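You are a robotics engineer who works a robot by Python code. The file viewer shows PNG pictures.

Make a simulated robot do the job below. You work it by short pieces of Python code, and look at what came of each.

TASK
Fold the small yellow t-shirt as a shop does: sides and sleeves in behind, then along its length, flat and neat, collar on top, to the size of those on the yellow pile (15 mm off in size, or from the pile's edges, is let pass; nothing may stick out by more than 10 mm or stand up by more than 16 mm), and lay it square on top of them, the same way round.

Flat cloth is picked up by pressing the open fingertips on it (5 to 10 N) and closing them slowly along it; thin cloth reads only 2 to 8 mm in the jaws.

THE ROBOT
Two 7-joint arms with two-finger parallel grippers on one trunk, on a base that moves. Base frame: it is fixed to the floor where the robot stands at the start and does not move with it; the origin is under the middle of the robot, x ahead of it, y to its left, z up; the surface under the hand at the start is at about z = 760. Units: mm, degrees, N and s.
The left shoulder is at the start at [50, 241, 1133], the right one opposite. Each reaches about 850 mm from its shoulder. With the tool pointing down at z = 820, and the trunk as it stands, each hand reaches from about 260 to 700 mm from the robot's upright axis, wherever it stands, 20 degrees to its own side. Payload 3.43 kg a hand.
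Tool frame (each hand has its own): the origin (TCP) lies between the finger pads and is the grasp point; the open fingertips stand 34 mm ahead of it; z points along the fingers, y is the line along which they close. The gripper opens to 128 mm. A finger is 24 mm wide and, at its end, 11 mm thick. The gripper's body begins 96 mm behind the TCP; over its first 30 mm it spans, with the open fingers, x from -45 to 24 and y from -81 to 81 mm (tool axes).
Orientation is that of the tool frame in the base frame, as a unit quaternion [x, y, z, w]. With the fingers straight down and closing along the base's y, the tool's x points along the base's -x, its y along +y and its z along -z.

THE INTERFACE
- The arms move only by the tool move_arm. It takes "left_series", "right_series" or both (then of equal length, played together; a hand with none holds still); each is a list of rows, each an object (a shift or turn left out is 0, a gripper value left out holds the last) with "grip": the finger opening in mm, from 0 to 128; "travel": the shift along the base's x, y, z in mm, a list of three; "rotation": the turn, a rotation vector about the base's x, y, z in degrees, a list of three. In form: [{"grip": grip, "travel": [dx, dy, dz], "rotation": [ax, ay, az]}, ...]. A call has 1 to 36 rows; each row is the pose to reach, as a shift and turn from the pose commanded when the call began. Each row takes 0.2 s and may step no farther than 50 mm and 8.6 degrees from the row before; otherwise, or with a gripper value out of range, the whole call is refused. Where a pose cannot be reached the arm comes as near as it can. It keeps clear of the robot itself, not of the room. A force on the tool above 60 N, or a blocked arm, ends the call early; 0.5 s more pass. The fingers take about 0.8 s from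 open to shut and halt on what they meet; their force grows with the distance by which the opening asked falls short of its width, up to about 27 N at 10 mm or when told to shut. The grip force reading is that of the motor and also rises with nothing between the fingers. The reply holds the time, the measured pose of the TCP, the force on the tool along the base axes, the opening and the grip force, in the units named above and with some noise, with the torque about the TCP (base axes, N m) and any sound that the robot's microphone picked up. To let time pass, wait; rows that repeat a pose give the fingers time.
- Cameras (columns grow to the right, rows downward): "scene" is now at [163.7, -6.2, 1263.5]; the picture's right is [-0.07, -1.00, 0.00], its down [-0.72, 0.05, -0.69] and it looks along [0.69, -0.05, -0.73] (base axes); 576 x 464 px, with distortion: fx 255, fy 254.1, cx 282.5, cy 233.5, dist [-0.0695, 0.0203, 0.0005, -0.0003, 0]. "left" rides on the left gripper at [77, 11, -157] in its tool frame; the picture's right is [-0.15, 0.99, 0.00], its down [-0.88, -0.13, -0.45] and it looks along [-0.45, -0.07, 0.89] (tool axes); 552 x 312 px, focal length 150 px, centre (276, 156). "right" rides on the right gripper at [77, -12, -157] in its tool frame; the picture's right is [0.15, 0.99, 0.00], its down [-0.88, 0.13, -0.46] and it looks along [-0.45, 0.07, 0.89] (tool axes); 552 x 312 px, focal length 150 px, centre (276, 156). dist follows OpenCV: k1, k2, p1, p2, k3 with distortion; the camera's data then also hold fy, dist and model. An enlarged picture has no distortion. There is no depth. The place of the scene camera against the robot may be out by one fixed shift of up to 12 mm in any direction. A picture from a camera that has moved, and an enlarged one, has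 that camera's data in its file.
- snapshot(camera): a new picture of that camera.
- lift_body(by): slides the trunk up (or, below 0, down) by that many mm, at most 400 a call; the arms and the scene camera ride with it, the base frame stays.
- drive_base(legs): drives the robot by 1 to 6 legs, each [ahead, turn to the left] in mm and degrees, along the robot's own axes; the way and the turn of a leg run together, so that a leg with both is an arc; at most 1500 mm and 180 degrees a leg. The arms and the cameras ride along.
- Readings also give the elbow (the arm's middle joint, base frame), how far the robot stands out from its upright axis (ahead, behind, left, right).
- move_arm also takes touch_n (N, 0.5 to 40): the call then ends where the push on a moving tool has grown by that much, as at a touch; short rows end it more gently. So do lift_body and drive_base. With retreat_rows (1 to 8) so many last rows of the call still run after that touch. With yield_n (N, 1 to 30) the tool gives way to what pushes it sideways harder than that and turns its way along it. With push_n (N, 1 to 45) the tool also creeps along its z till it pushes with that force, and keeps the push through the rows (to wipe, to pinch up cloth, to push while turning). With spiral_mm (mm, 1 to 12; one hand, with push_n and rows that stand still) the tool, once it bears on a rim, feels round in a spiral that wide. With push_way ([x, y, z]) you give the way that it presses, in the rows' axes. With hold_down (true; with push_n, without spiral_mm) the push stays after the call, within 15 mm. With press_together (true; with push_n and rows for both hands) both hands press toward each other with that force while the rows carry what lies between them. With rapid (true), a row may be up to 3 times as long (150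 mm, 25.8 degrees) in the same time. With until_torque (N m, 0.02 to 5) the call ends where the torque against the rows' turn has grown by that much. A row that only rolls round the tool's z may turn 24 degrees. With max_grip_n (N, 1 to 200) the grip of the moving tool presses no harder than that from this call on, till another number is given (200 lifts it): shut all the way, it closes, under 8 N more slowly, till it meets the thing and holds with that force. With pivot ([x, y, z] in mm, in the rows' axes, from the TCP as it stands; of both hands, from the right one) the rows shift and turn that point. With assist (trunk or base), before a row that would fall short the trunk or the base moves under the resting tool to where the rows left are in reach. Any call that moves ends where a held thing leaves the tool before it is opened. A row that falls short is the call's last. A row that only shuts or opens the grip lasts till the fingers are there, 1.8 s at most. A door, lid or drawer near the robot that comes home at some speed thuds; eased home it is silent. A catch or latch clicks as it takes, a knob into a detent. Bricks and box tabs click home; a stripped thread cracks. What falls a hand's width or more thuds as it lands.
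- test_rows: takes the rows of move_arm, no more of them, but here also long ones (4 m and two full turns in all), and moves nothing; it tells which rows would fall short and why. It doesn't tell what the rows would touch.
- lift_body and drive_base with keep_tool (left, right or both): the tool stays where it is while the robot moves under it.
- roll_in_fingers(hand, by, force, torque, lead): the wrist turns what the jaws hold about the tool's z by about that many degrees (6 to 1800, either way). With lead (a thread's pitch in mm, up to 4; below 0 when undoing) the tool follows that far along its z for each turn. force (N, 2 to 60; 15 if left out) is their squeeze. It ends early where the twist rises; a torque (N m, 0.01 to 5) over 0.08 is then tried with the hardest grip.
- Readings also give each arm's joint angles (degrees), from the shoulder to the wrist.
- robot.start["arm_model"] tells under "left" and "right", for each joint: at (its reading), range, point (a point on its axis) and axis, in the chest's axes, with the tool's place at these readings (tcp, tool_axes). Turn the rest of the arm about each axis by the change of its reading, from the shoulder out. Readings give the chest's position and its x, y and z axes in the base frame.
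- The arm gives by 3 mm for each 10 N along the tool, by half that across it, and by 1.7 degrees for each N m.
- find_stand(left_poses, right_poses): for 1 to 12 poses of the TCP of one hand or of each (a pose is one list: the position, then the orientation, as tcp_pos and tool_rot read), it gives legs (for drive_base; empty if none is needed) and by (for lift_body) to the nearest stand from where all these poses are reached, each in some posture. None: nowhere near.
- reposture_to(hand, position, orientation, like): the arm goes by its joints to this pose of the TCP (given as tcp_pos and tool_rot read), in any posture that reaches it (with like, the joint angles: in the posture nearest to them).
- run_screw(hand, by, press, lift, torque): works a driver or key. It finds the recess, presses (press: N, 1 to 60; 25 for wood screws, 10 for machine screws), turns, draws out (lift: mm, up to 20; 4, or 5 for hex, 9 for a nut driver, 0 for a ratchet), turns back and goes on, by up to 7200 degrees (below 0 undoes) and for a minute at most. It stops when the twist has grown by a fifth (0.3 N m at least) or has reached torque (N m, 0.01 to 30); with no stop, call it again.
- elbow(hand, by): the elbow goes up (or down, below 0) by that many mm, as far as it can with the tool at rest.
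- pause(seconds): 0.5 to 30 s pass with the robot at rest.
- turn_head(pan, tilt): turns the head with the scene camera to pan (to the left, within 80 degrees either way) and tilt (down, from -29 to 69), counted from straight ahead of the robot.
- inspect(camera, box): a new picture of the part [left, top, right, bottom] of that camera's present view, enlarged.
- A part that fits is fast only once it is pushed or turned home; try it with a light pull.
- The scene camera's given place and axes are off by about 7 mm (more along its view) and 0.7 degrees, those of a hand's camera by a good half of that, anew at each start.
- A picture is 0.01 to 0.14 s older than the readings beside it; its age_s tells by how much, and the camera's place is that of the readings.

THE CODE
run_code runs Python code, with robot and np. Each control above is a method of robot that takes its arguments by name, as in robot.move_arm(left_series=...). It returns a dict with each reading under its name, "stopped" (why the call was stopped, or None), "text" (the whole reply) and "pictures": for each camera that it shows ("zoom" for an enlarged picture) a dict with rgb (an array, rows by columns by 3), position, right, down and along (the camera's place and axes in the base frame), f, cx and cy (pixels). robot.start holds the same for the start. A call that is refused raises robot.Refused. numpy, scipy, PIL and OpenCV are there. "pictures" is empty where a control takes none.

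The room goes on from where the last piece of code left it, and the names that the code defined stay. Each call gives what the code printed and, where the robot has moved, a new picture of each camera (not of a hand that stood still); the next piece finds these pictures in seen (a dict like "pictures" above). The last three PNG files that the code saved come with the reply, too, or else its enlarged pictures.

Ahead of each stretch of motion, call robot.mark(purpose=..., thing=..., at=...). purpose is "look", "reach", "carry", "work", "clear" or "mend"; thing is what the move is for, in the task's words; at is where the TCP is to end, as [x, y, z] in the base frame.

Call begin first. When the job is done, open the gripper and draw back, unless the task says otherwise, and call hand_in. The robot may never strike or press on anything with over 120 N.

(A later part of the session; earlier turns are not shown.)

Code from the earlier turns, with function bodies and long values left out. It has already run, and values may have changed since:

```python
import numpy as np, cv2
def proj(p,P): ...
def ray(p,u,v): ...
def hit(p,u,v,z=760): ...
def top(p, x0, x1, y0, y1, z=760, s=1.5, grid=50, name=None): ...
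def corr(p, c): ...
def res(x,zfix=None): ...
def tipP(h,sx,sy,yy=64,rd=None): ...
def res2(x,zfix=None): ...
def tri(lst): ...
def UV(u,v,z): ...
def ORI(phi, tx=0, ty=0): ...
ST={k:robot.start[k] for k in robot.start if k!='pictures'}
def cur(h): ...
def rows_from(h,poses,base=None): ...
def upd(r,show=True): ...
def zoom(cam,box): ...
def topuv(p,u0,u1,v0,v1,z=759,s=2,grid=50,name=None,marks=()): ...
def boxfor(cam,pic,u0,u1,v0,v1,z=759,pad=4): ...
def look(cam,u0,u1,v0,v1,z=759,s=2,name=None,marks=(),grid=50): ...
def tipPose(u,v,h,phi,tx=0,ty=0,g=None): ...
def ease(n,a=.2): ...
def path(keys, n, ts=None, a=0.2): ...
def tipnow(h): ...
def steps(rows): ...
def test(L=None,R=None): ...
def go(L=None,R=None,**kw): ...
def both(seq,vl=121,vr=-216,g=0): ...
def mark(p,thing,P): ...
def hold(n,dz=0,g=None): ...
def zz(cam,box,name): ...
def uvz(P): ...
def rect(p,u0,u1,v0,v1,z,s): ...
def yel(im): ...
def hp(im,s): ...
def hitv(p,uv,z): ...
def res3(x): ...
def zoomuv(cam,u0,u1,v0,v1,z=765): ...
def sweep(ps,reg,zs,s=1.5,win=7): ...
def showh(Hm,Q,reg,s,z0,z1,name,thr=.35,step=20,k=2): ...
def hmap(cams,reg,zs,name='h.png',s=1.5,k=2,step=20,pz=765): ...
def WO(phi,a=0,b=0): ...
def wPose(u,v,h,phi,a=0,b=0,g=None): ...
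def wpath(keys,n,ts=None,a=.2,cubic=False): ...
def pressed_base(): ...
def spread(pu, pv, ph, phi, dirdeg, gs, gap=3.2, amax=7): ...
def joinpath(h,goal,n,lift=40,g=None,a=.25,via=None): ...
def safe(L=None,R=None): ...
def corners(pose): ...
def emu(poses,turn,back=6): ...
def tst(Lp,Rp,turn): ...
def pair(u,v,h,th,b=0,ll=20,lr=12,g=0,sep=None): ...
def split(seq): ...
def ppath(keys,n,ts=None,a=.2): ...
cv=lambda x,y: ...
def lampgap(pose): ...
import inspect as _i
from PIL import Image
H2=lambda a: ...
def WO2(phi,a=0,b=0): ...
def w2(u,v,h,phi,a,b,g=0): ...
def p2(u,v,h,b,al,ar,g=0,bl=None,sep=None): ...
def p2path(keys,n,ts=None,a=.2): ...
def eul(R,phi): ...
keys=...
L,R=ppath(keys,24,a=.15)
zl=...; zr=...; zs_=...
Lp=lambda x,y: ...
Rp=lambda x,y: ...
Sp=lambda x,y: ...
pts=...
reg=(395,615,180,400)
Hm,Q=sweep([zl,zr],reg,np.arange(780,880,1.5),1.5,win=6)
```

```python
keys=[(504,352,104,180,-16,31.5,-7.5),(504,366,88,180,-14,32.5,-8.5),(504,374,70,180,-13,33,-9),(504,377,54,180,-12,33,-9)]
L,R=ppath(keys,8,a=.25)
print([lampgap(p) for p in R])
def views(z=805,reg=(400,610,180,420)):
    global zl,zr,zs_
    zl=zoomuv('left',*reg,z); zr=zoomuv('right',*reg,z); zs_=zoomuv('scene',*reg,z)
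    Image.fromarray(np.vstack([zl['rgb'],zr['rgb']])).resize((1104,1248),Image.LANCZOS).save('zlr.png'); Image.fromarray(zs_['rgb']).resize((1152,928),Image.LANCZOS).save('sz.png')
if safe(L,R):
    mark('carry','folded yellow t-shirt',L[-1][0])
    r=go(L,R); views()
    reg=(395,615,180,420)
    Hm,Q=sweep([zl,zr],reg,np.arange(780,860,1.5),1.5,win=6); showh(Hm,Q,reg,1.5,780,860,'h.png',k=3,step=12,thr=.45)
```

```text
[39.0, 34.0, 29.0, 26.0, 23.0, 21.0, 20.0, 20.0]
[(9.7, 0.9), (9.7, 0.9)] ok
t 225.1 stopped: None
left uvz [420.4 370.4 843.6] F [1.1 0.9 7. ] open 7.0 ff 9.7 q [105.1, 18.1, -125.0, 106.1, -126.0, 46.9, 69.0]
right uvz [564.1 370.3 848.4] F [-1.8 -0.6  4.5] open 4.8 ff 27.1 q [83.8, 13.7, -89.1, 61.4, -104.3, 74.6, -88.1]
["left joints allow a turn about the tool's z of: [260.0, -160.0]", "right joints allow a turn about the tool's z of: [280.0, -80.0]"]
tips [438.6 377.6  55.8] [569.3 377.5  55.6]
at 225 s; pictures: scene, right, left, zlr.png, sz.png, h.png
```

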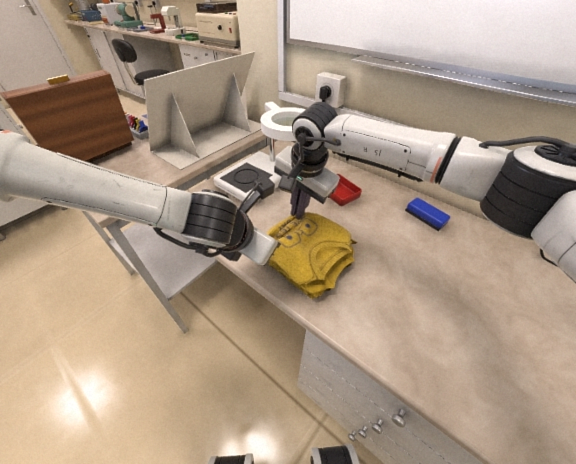

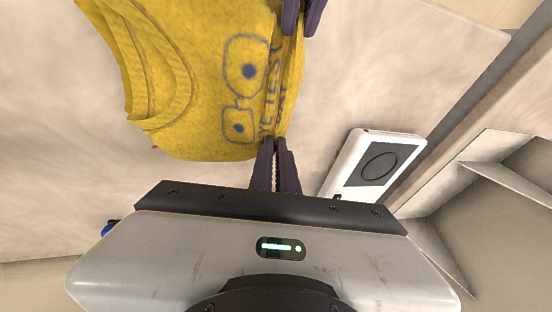

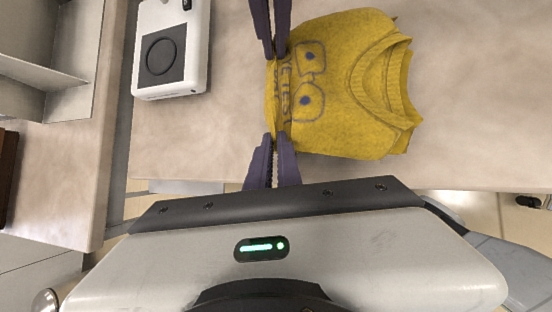

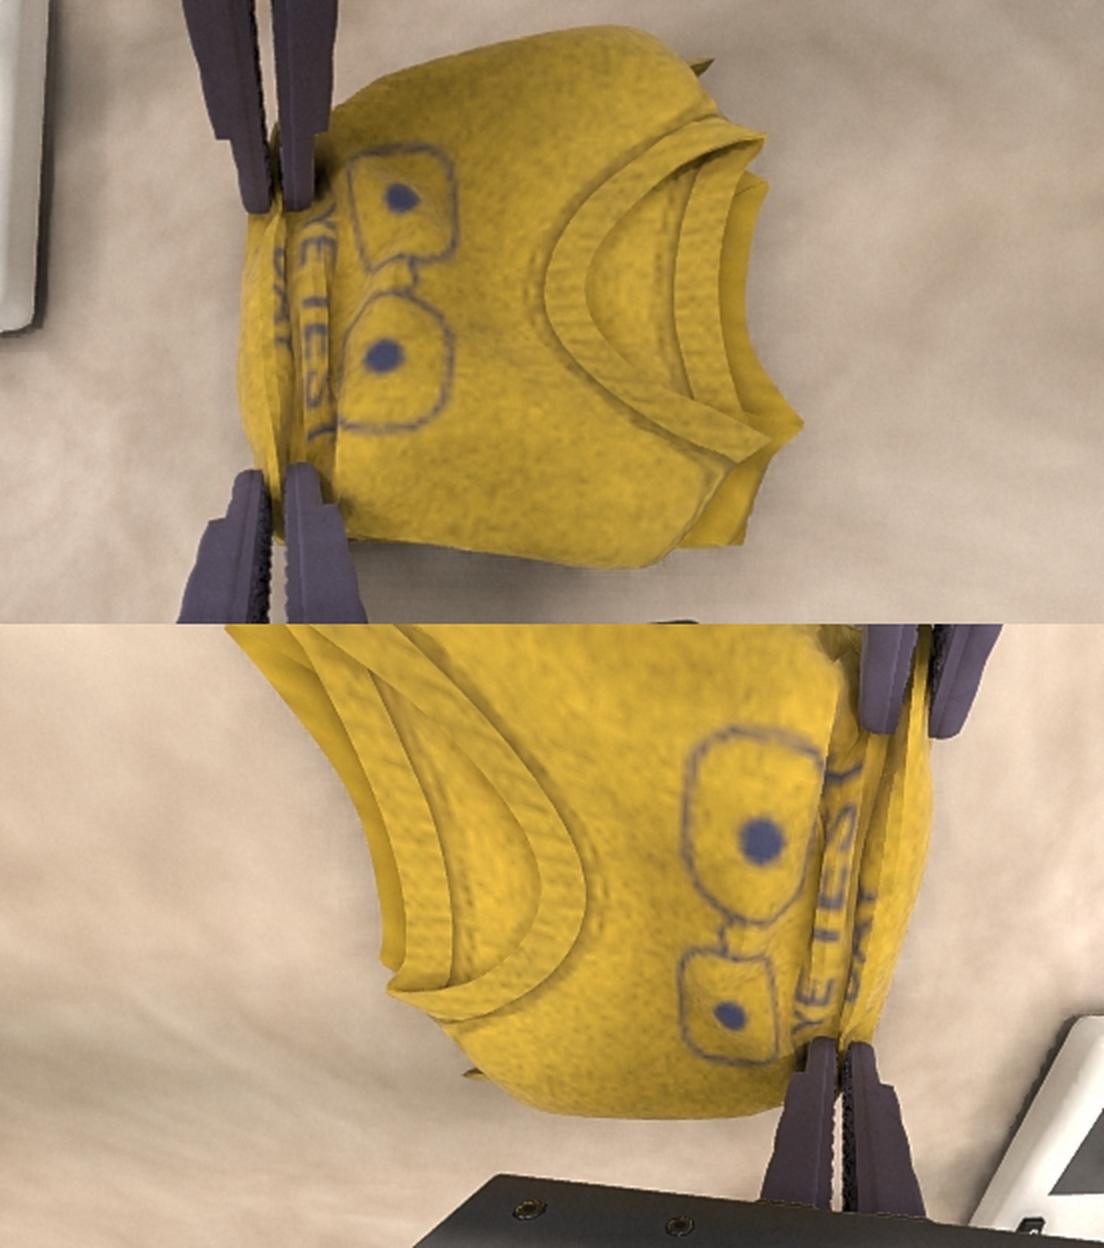

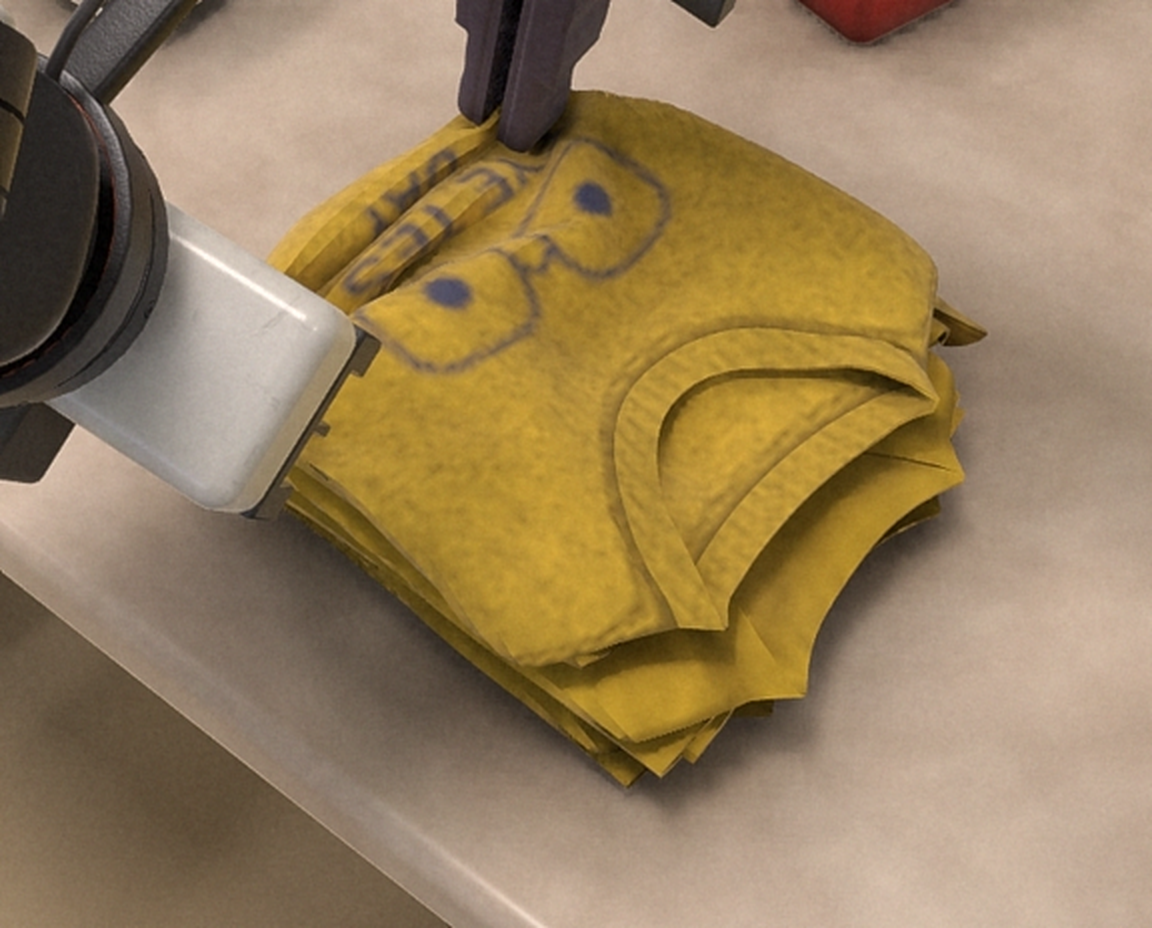

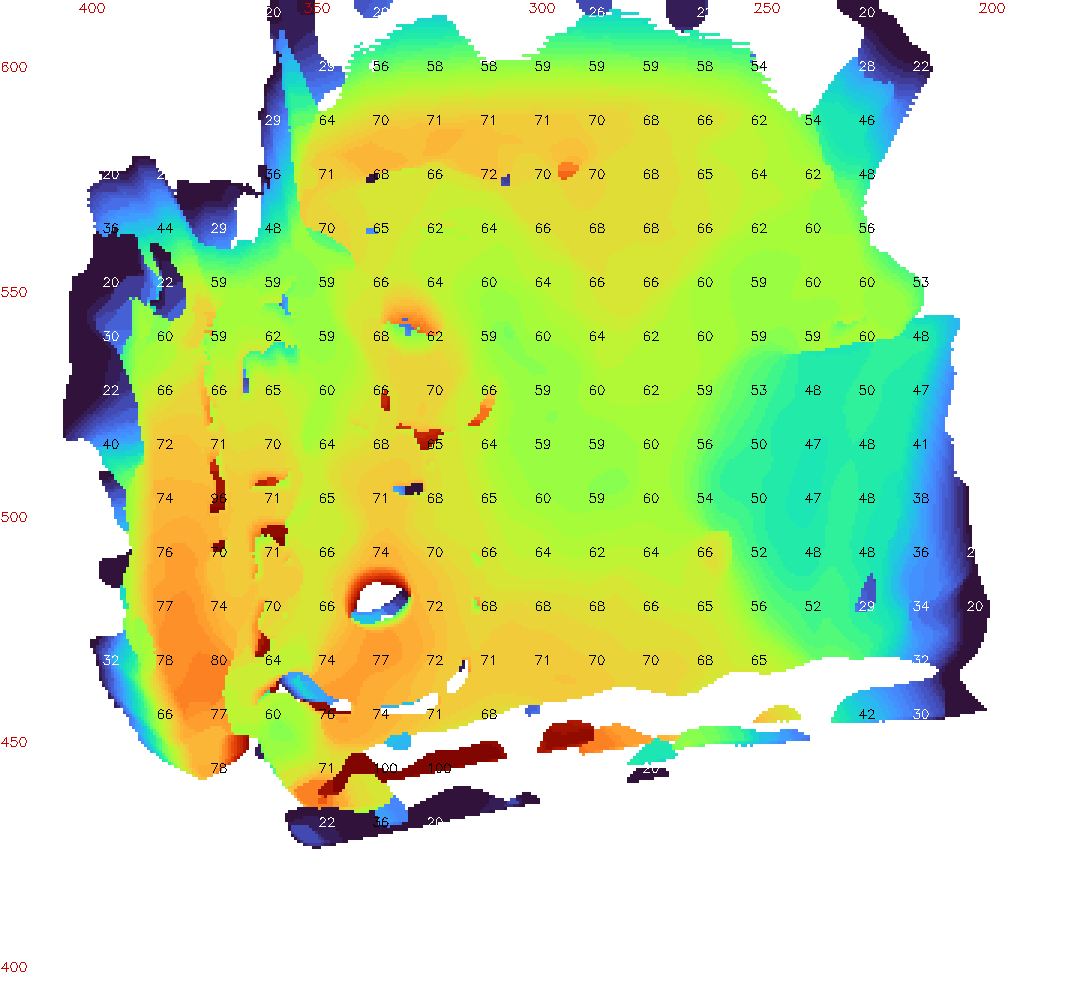

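```python
k0=(504,377,54,180,-12,33,-9,24)
keys=[k0,(504,374,88,180,-13,32,-8,28),(503,352,108,158,-9,24,2,55),(503,322,108,118,-3,16,10,80),(503,306,98,90,0,13,12,88)]
L,R=ppath(keys,20,ts=[0,4.5,9,15,20],a=.18)
p0=pair(*k0); L=[p0[0]]+L; R=[p0[1]]+R
print([lampgap(p) for p in R],[lampgap(p) for p in L])
ok=safe(L,R)
```

```text
[20.0, 20.0, 20.0, 21.0, 21.0, 21.0, 20.0, 18.0, 25.0, 36.0, 46.0, 63.0, 64.0, 75.0, 90.0, 106.0, 122.0, 137.0, 147.0, 153.0, 155.0] [200.0, 200.0, 201.0, 202.0, 204.0, 206.0, 206.0, 201.0, 185.0, 164.0, 144.0, 122.0, 100.0, 81.0, 67.0, 59.0, 42.0, 26.0, 15.0, 10.0, 9.0]
[(9.5, 9.3), (16.0, 8.7)] left hand would fall short: row 20, 21 (row 20: the arm is stretched; short by 6.0 mm and 3.0 degrees; no clear posture reaches the last pose from here; it does with the base 100.0 mm ahead and 0.0 to the left; it does with the tool turned by [3.0, -14.0, 3.0] degrees about the base axes; with assist the robot looks for a place from which the rows are in reach)
at 225 s; pictures: scene
```

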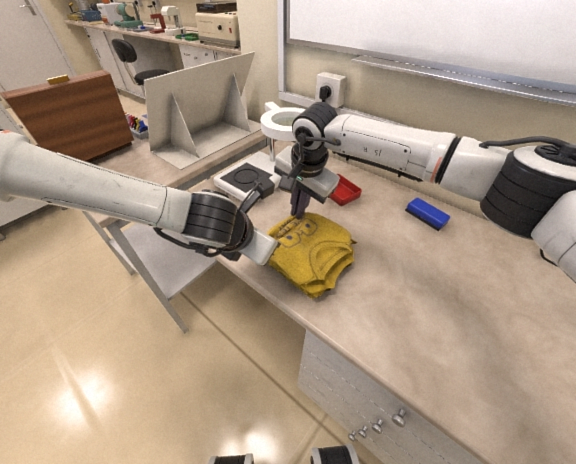

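```python
p=zz('scene',[170,80,370,280],'g.png')
im=cv2.resize(p['rgb'],None,fx=2,fy=2,interpolation=cv2.INTER_CUBIC)
for h in ('left','right'):
    P,Rr=cur(h)[:2]
    for z,c_ in ((-96,(255,0,0)),(-165,(0,255,0))):
        q=np.array([P+Rr.apply([x,y,z]) for x,y in((-45,-82),(-45,82),(24,82),(24,-82))]); uv=(proj(p,q)[0]*2).astype(np.int32); cv2.polylines(im,[uv],True,c_,1)
    q=np.array([P+Rr.apply([x,0,-150]) for x in (-45,-60,-75,-90)])
    for t in (proj(p,q)[0]*2).astype(int): cv2.circle(im,tuple(int(a) for a in t),3,(0,255,255),-1)
Image.fromarray(im).save('g2.png')
pL=robot.snapshot(camera='right')['pictures']['right']; Image.fromarray(pL['rgb']).resize((1104,624),Image.LANCZOS).save('rr.png')
```

```text
at 225 s; pictures: g.png, g2.png, rr.png
```

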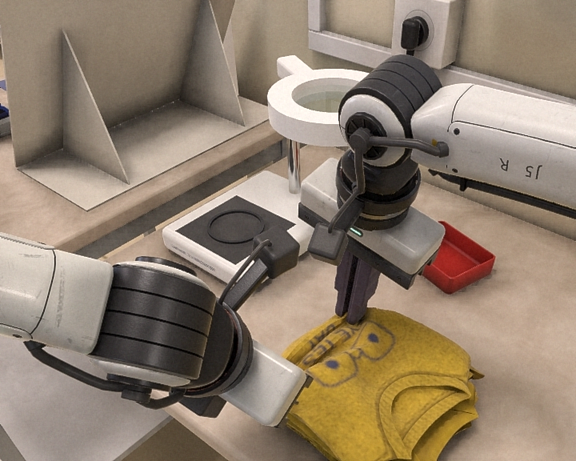

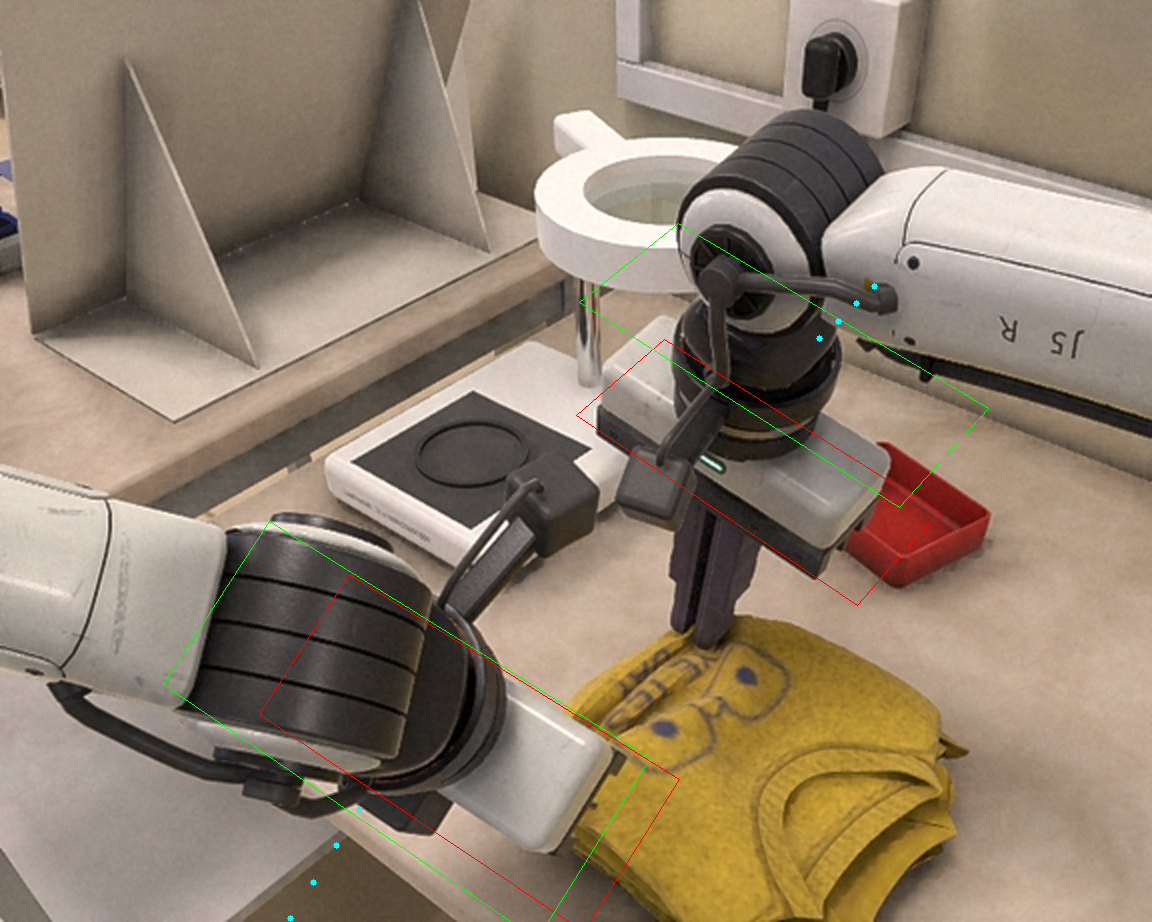

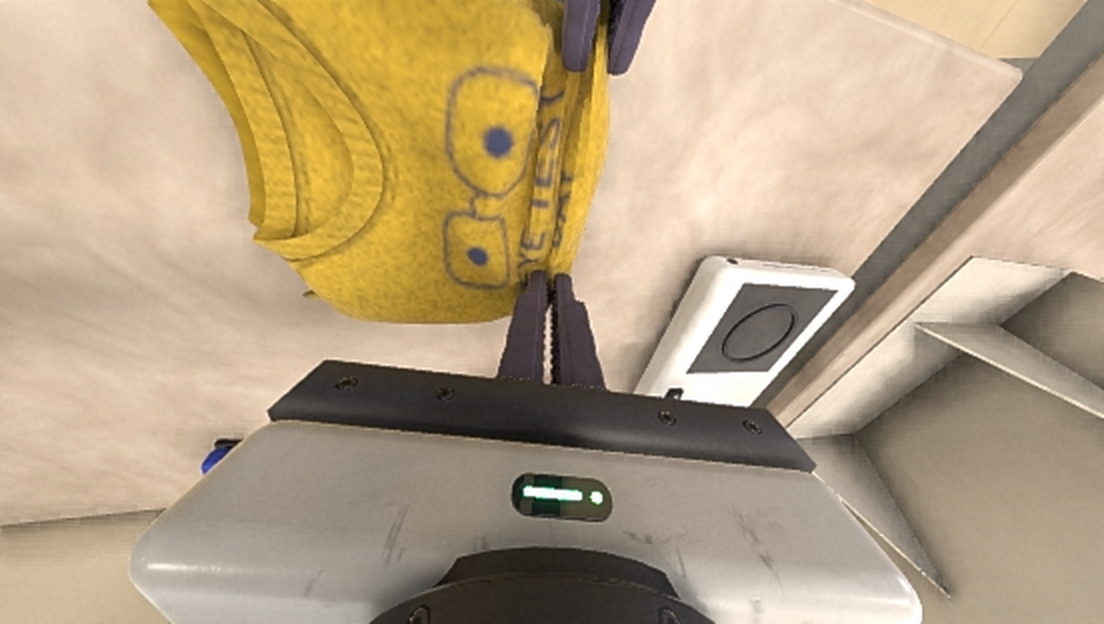

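```python
k0=(504,377,54,180,-12,33,-9,24)
keys=[k0,(504,374,88,180,-13,32,-8,28),(502,352,108,158,-10,24,2,55),(499,322,106,120,-6,15,11,80),(497,305,96,92,-3,11,14,88)]
L,R=ppath(keys,23,ts=[0,4.5,9.5,16,22],a=.18)
p0=pair(*k0); L=[p0[0]]+L; R=[p0[1]]+R
if safe(L,R):
    mark('clear','folded yellow t-shirt',L[-1][0])
    r=go(L,R)
    mark('reach','folded yellow t-shirt, to smooth it',L[-1][0])
    r=upd(robot.drive_base(legs=[[0,-17]],keep_tool='both')); print(r['text'][:300]); print(tipnow('left'),tipnow('right'),ST['robot x, y, heading'])
    CMD={'left':None,'right':None}
    views(800)
```

```text
[(8.4, 7.7), (14.1, 7.4)] ok
t 230.9 stopped: None
left uvz [492.4 376.7 889.2] F [-0.1 -1.5  1.6] open 85.8 ff 0.1 q [93.3, -5.6, -103.7, 33.7, -65.0, 82.7, -94.0]
right uvz [497.4 230.9 888.6] F [-1.5 -0.4 -0.9] open 87.7 ff 0.0 q [82.1, 40.9, -82.4, 106.8, -102.0, 81.6, 16.9]
["left joints allow a turn about the tool's z of: [80.0, -270.0]", "right joints allow a turn about the tool's z of: [160.0, -190.0]"]
tips [494.4 370.1  95.9] [499.  239.1  95.7]
t 234.3 stopped: None
left uvz [491.1 379.9 889.5] F [-1.1  0.4  4.2] open 85.8 ff 0.0 q [99.7, 27.8, -108.8, 69.5, -66.3, 74.3, -77.3]
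right uvz [496.2 233.6 888.9] F [ 1.  -0.8  0.9] open 87.7 ff 0.0 q [84.1, 15.8, -84.1, 87.3, -100.2, 80.4, 6.1]
time_s: 234.3
left_tcp_pos: [409.7, 466.5, 889.5]
left_tool_rot: [0.781, -0.616, 0.093, 0.041]
left_contact_force: [-1.2, 0.2, 4.2]
left_wrist_torque: [0.15, -0.07, 0.07]
left_opening: 85.8
left_finger_force: 0.0
left_joint angles: [99.7, 27.8, -108.8, 69.5, -66.3, 74.3, -77.3]
left_elbow: [91.0, 49
[493.08340573 373.31662409  96.20261776] [497.58829775 241.90604582  95.94972824] [57.0, 3.4, 37.7]
at 234 s; pictures: scene, right, left, zlr.png, sz.png
```

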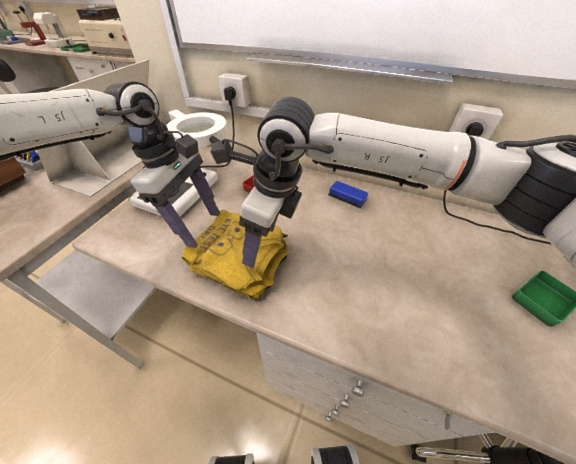

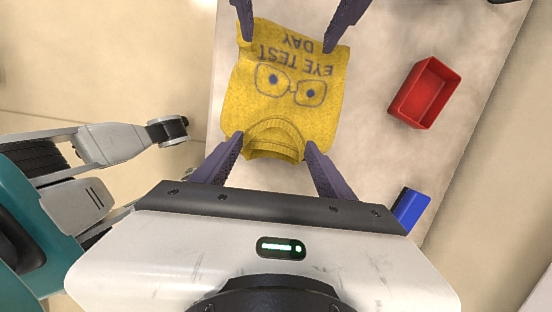

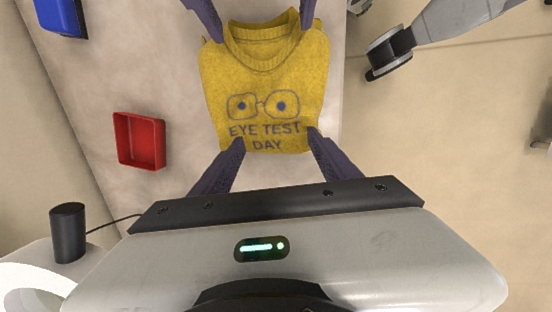

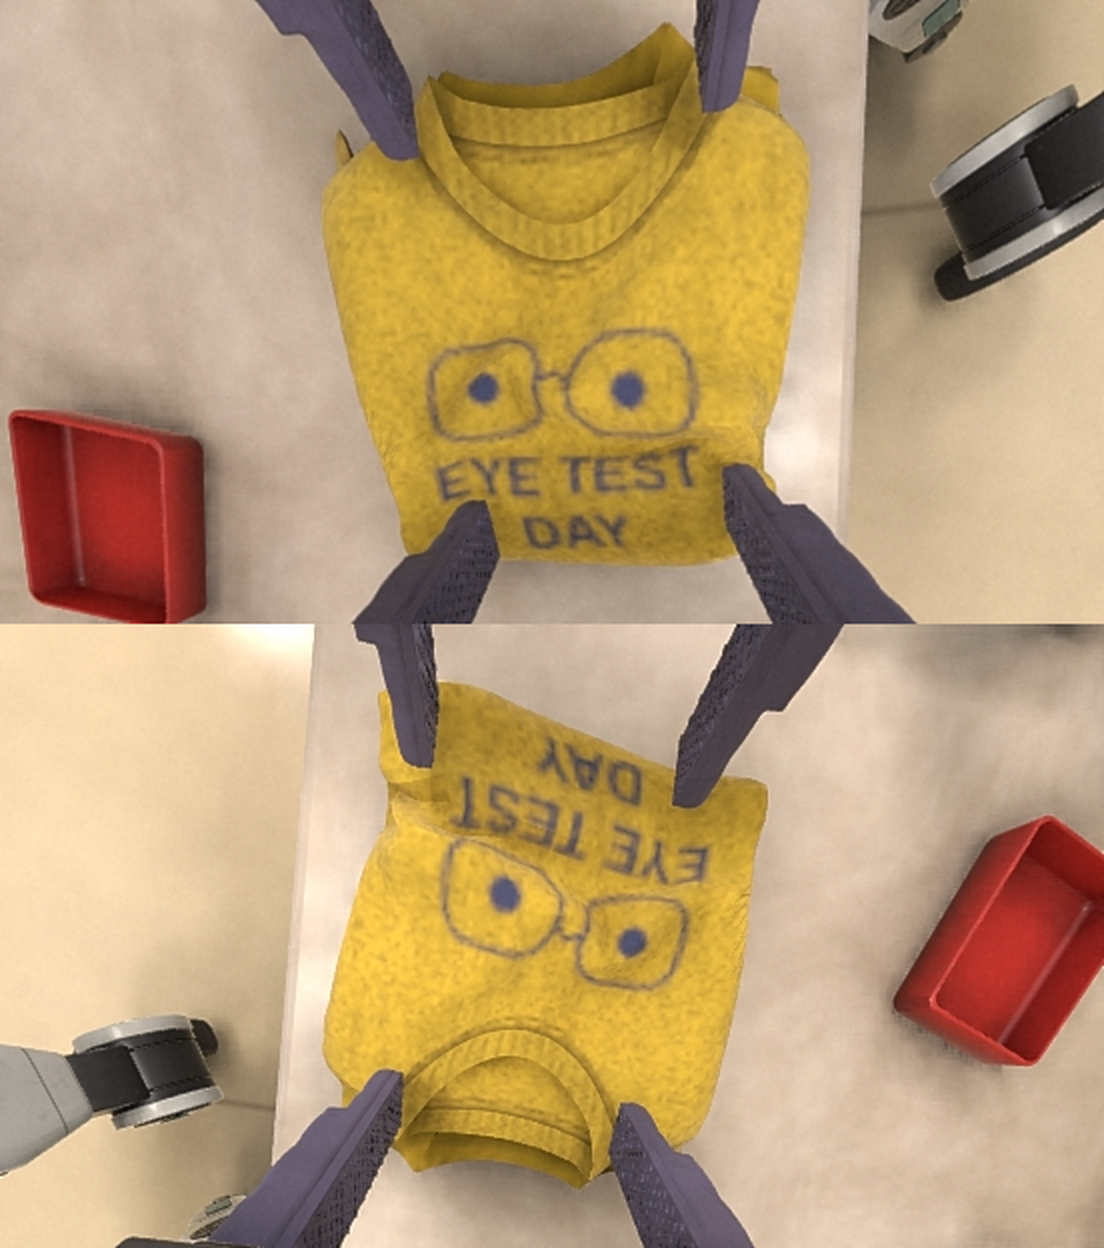

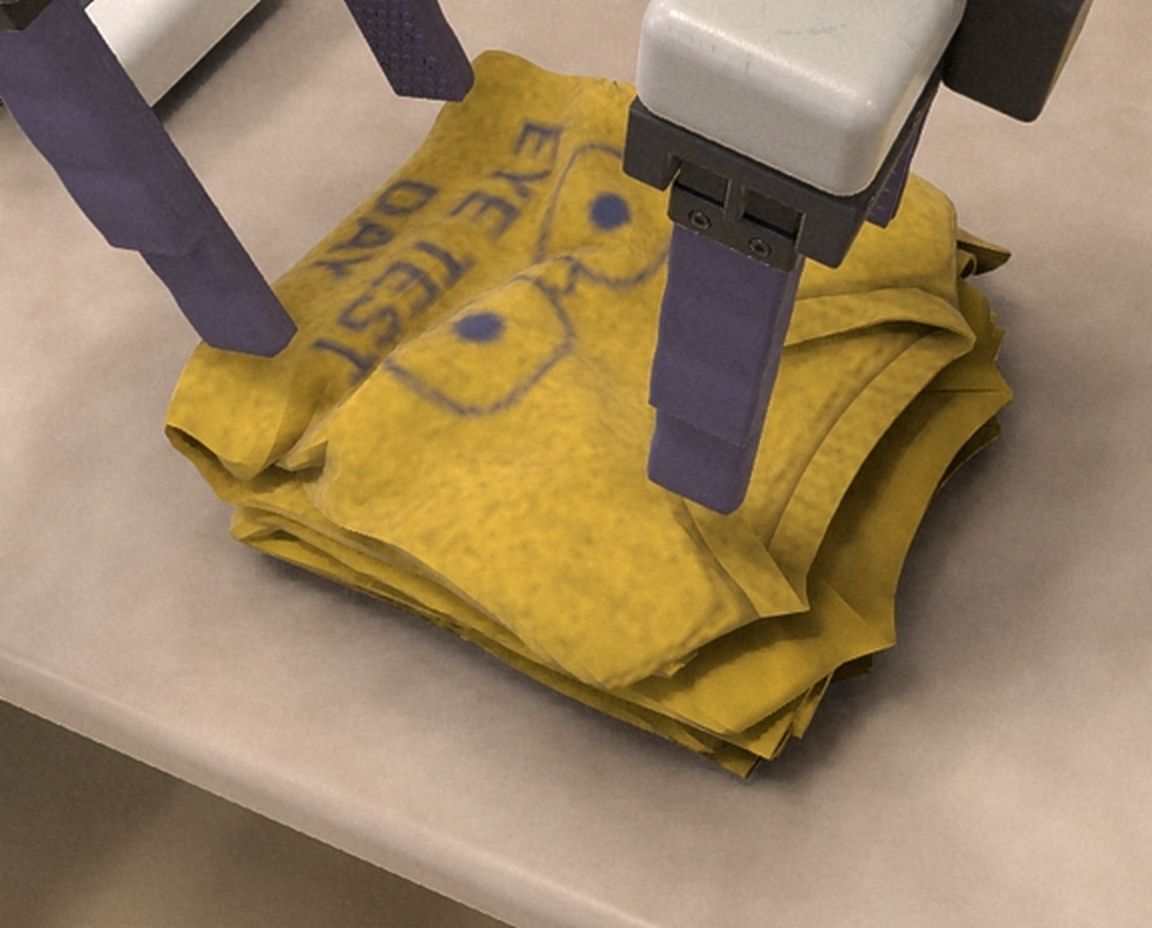

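```python
reg=(395,615,180,440)
Hm,Q=sweep([zl,zr,zs_],reg,np.arange(775,850,1.5),1.5,win=6); showh(Hm,Q,reg,1.5,775,850,'h.png',k=3,step=12,thr=.4)
a=topuv(zl,380,630,170,450,z=810,s=2,grid=20); b=topuv(zr,380,630,170,450,z=810,s=2,grid=20)
Image.fromarray(np.hstack([a,b])).save('t.png')
pts={'far neck':[Lp(430,77),Rp(588,1182),Sp(973,343)],'near neck':[Rp(394,1143),Sp(808,609)],'pile near neck':[Lp(668,23),Rp(417,1171),Sp(894,644)],'pile far neck':[Lp(442,73),Rp(584,1188),Sp(1012,397)],
'near fold corner':[Rp(380,692),Sp(165,430)],'far fold corner':[Rp(766,783),Sp(490,52)],'far eye':[Lp(483,387),Rp(632,941),Sp(609,211)],'near eye':[Lp(628,388),Rp(504,894),Sp(479,326)]}
for n,l in pts.items():
    P=tri(l); print(n,uvz(P).round(1),[(proj(p,P)[0]-a_).round(0) for p,a_ in l], uvz(tri(l[:2])).round(1))
print([uvz(p['position']).round(0) for p in (zl,zr,zs_)])
```

```text
far neck [548.3 208.8  51.8] [array([ 1., -1.]), array([-1., -2.]), array([ 4., -2.])] [552.  204.3  42.9]
near neck [447.4 214.   52.3] [array([-1., -1.]), array([ 3., -1.])] [447.4 214.   52.3]
pile near neck [458.3 195.   31.5] [array([-0.,  1.]), array([-2., -1.]), array([ 3., -2.])] [459.  194.   30.9]
pile far neck [551.5 197.7  29. ] [array([-0.,  2.]), array([-2., -1.]), array([ 3., -3.])] [552.1 197.6  31.4]
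near fold corner [423.8 395.   64.7] [array([-0., -2.]), array([2., 1.])] [423.8 395.   64.7]
far fold corner [585.  393.   69.5] [array([0., 0.]), array([-0., -0.])] [585.  393.   69.5]
far eye [541.2 323.   67.7] [array([1., 1.]), array([-1., -1.]), array([ 3., -2.])] [541.7 322.2  68.9]
near eye [482.2 329.4  75.5] [array([0., 1.]), array([-1., -1.]), array([ 4., -1.])] [482.9 328.4  76.5]
[array([471., 336., 299.]), array([477., 271., 304.]), array([201.,  69., 497.])]
at 234 s; pictures: h.png, t.png
```

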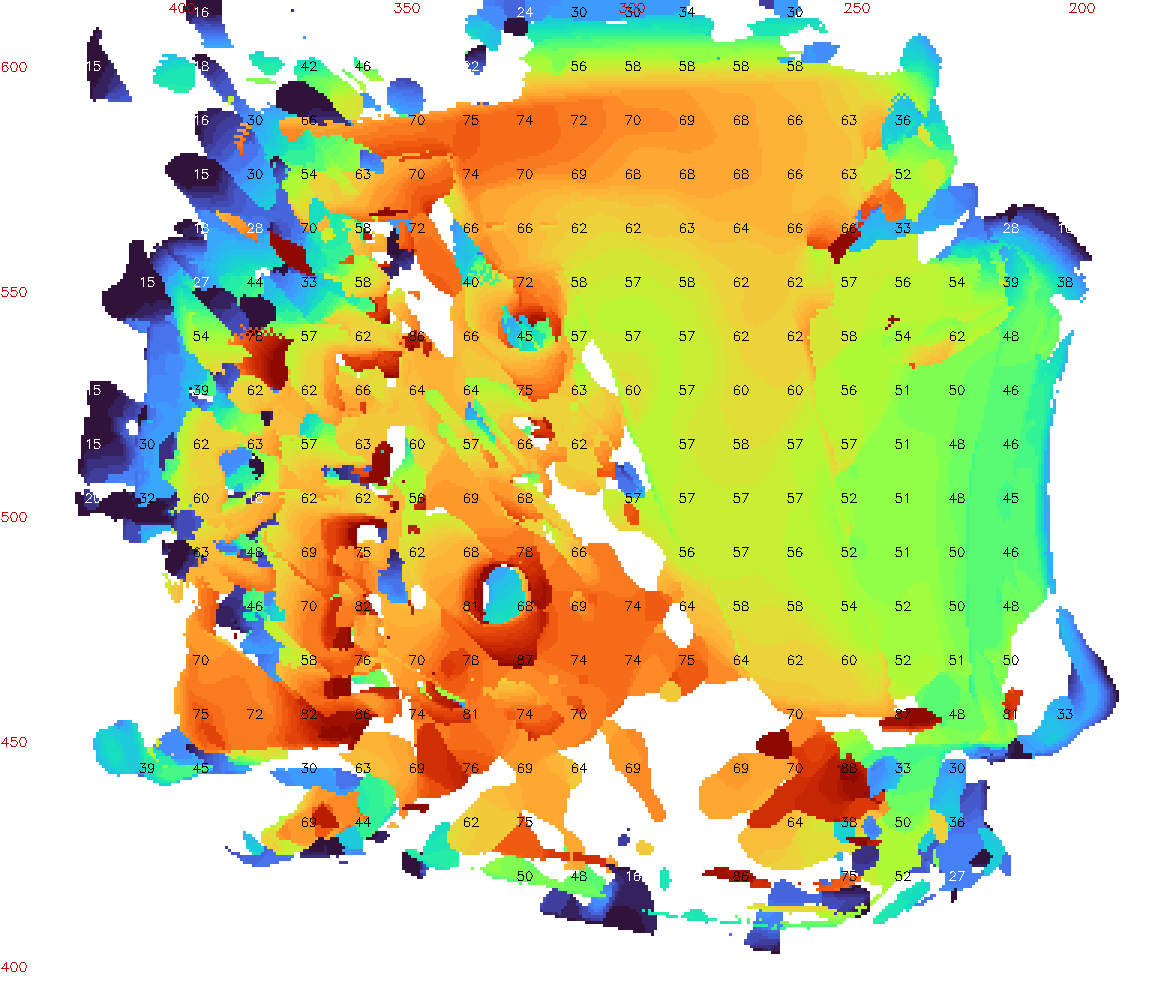

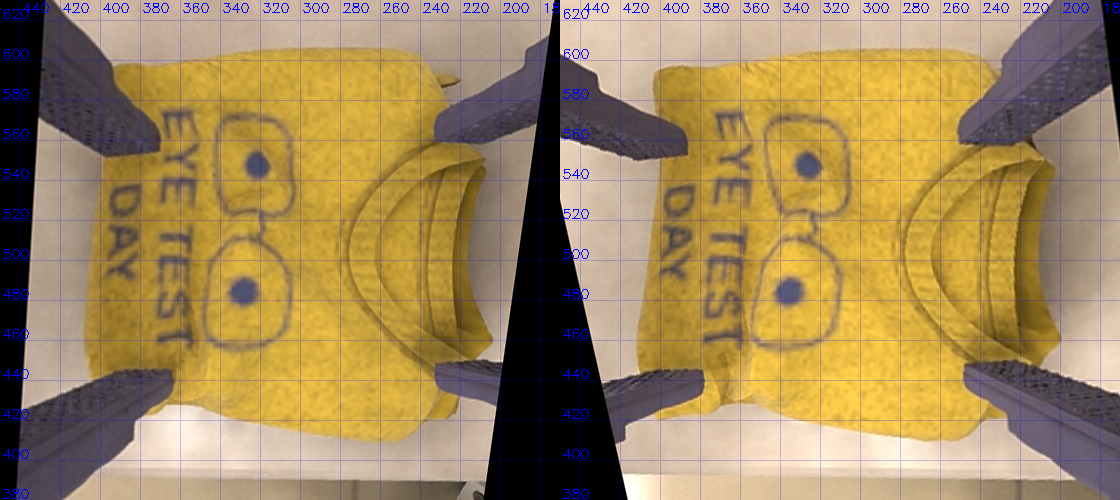

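```python
print(eul(cur('left')[1],90),eul(cur('right')[1],-90))
L=wpath([(493.1,373.3,96.2,92,3,-11,88),(502,380,84,90.5,1,-9,112),(504.5,381,68,90,0,-8,118),(504.5,381,50,90,0,-8,118)],8,a=.25)
R=wpath([(497.6,241.9,96,-88,3,14,88),(500,239,78,-90,1,15,90),(501,238.5,62,-91.5,0,15,90),(501,238.5,47,-92,0,15,90)],8,a=.25)
print(lampgap(L[-1]),lampgap(L[3]))
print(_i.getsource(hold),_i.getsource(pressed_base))
if safe(L,R):
    mark('work','smooth the folded yellow t-shirt',L[-1][0])
    r=go(L,R)
    r=upd(robot.move_arm(left_series=hold(5),right_series=hold(5),push_n=6)); CMD={'left':None,'right':None}
    print(tipnow('left').round(1),tipnow('right').round(1),ST['left_contact_force'],ST['right_contact_force'],r['stopped'])
    views(800)
```

```text
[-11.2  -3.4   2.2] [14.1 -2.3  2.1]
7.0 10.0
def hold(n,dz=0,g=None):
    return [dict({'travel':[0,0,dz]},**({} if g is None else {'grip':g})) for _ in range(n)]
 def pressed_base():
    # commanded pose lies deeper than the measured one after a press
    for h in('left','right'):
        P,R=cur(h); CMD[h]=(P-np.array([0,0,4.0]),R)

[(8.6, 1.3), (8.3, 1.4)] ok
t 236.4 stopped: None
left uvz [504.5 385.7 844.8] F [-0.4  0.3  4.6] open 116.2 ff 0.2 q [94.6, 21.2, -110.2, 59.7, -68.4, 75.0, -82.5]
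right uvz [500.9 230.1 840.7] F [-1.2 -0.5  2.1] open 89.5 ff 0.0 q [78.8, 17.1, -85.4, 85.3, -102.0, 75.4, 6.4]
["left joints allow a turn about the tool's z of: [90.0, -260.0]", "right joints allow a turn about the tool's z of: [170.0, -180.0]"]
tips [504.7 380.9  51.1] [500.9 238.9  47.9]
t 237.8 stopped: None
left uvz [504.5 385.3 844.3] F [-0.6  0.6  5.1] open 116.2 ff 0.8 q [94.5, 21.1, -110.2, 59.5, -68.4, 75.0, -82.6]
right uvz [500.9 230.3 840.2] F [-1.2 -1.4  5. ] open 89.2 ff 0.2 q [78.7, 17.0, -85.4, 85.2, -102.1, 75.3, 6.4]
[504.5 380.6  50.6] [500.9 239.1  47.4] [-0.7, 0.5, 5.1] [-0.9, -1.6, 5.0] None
at 238 s; pictures: scene, right, left, zlr.png, sz.png
```

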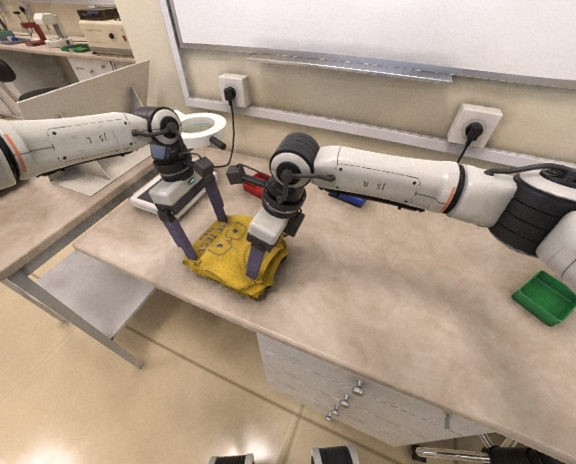

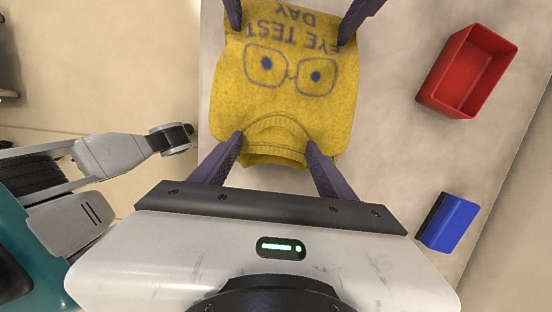

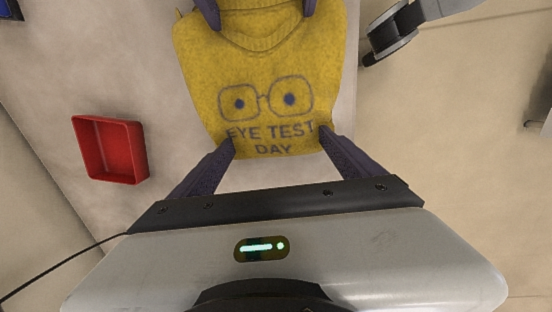

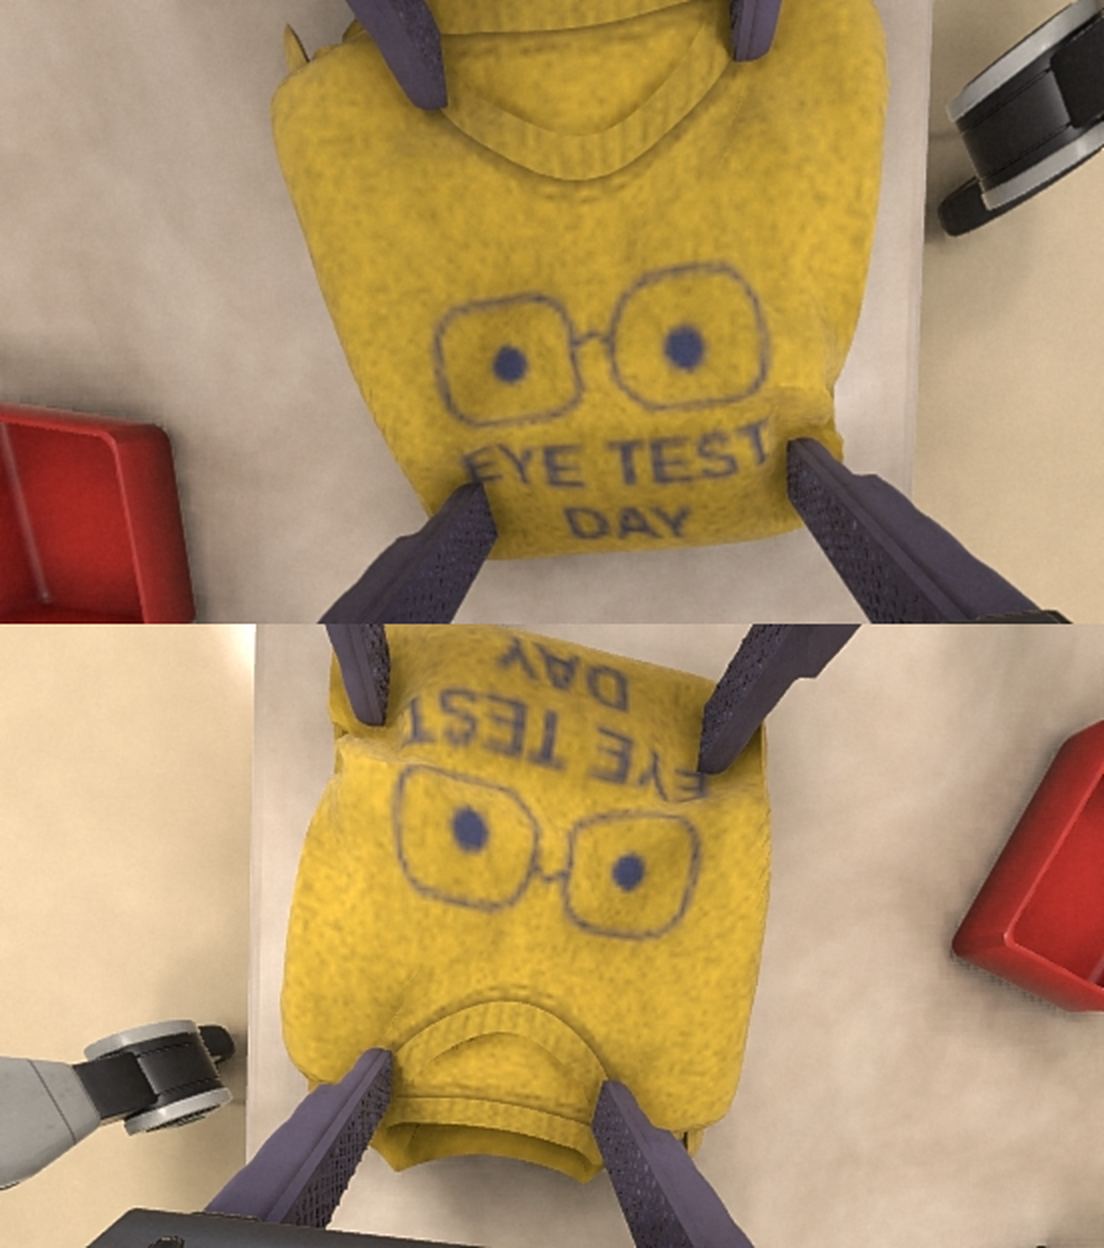

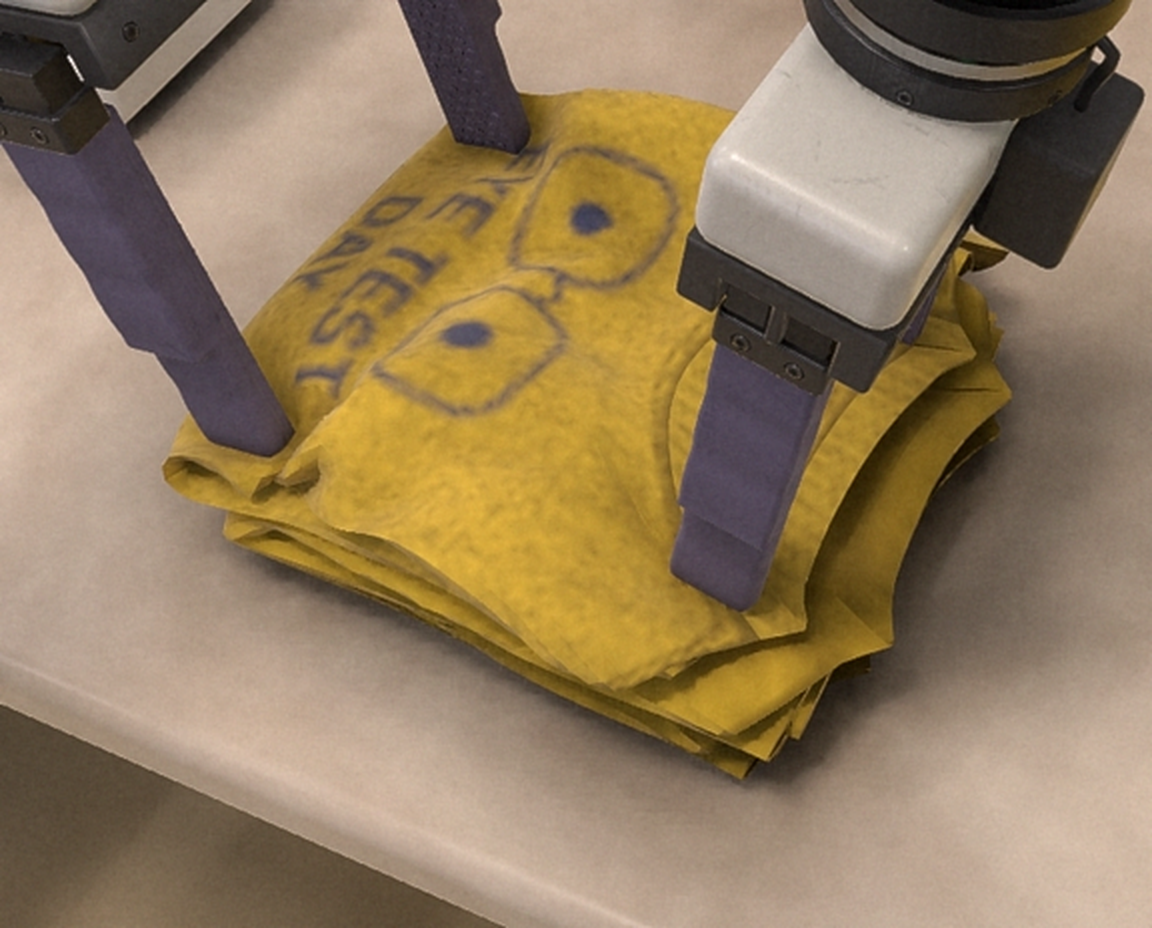

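```python
zl=zz('left',[170,0,400,175],'a.png'); zr=zz('right',[190,0,380,175],'b.png'); zs_=zz('scene',[170,200,260,290],'c.png')
a=topuv(zl,380,630,170,450,z=810,s=2,grid=20); b=topuv(zr,380,630,170,450,z=810,s=2,grid=20)
Image.fromarray(np.hstack([a,b])).save('t.png')
Image.fromarray(zs_['rgb']).resize((1152,928),Image.LANCZOS).save('sz.png')
print([uvz(p['position']).round(0) for p in (zl,zr,zs_)])
```

```text
[array([491., 333., 252.]), array([494., 265., 257.]), array([200.,  69., 497.])]
at 238 s; pictures: c.png, t.png, sz.png
```

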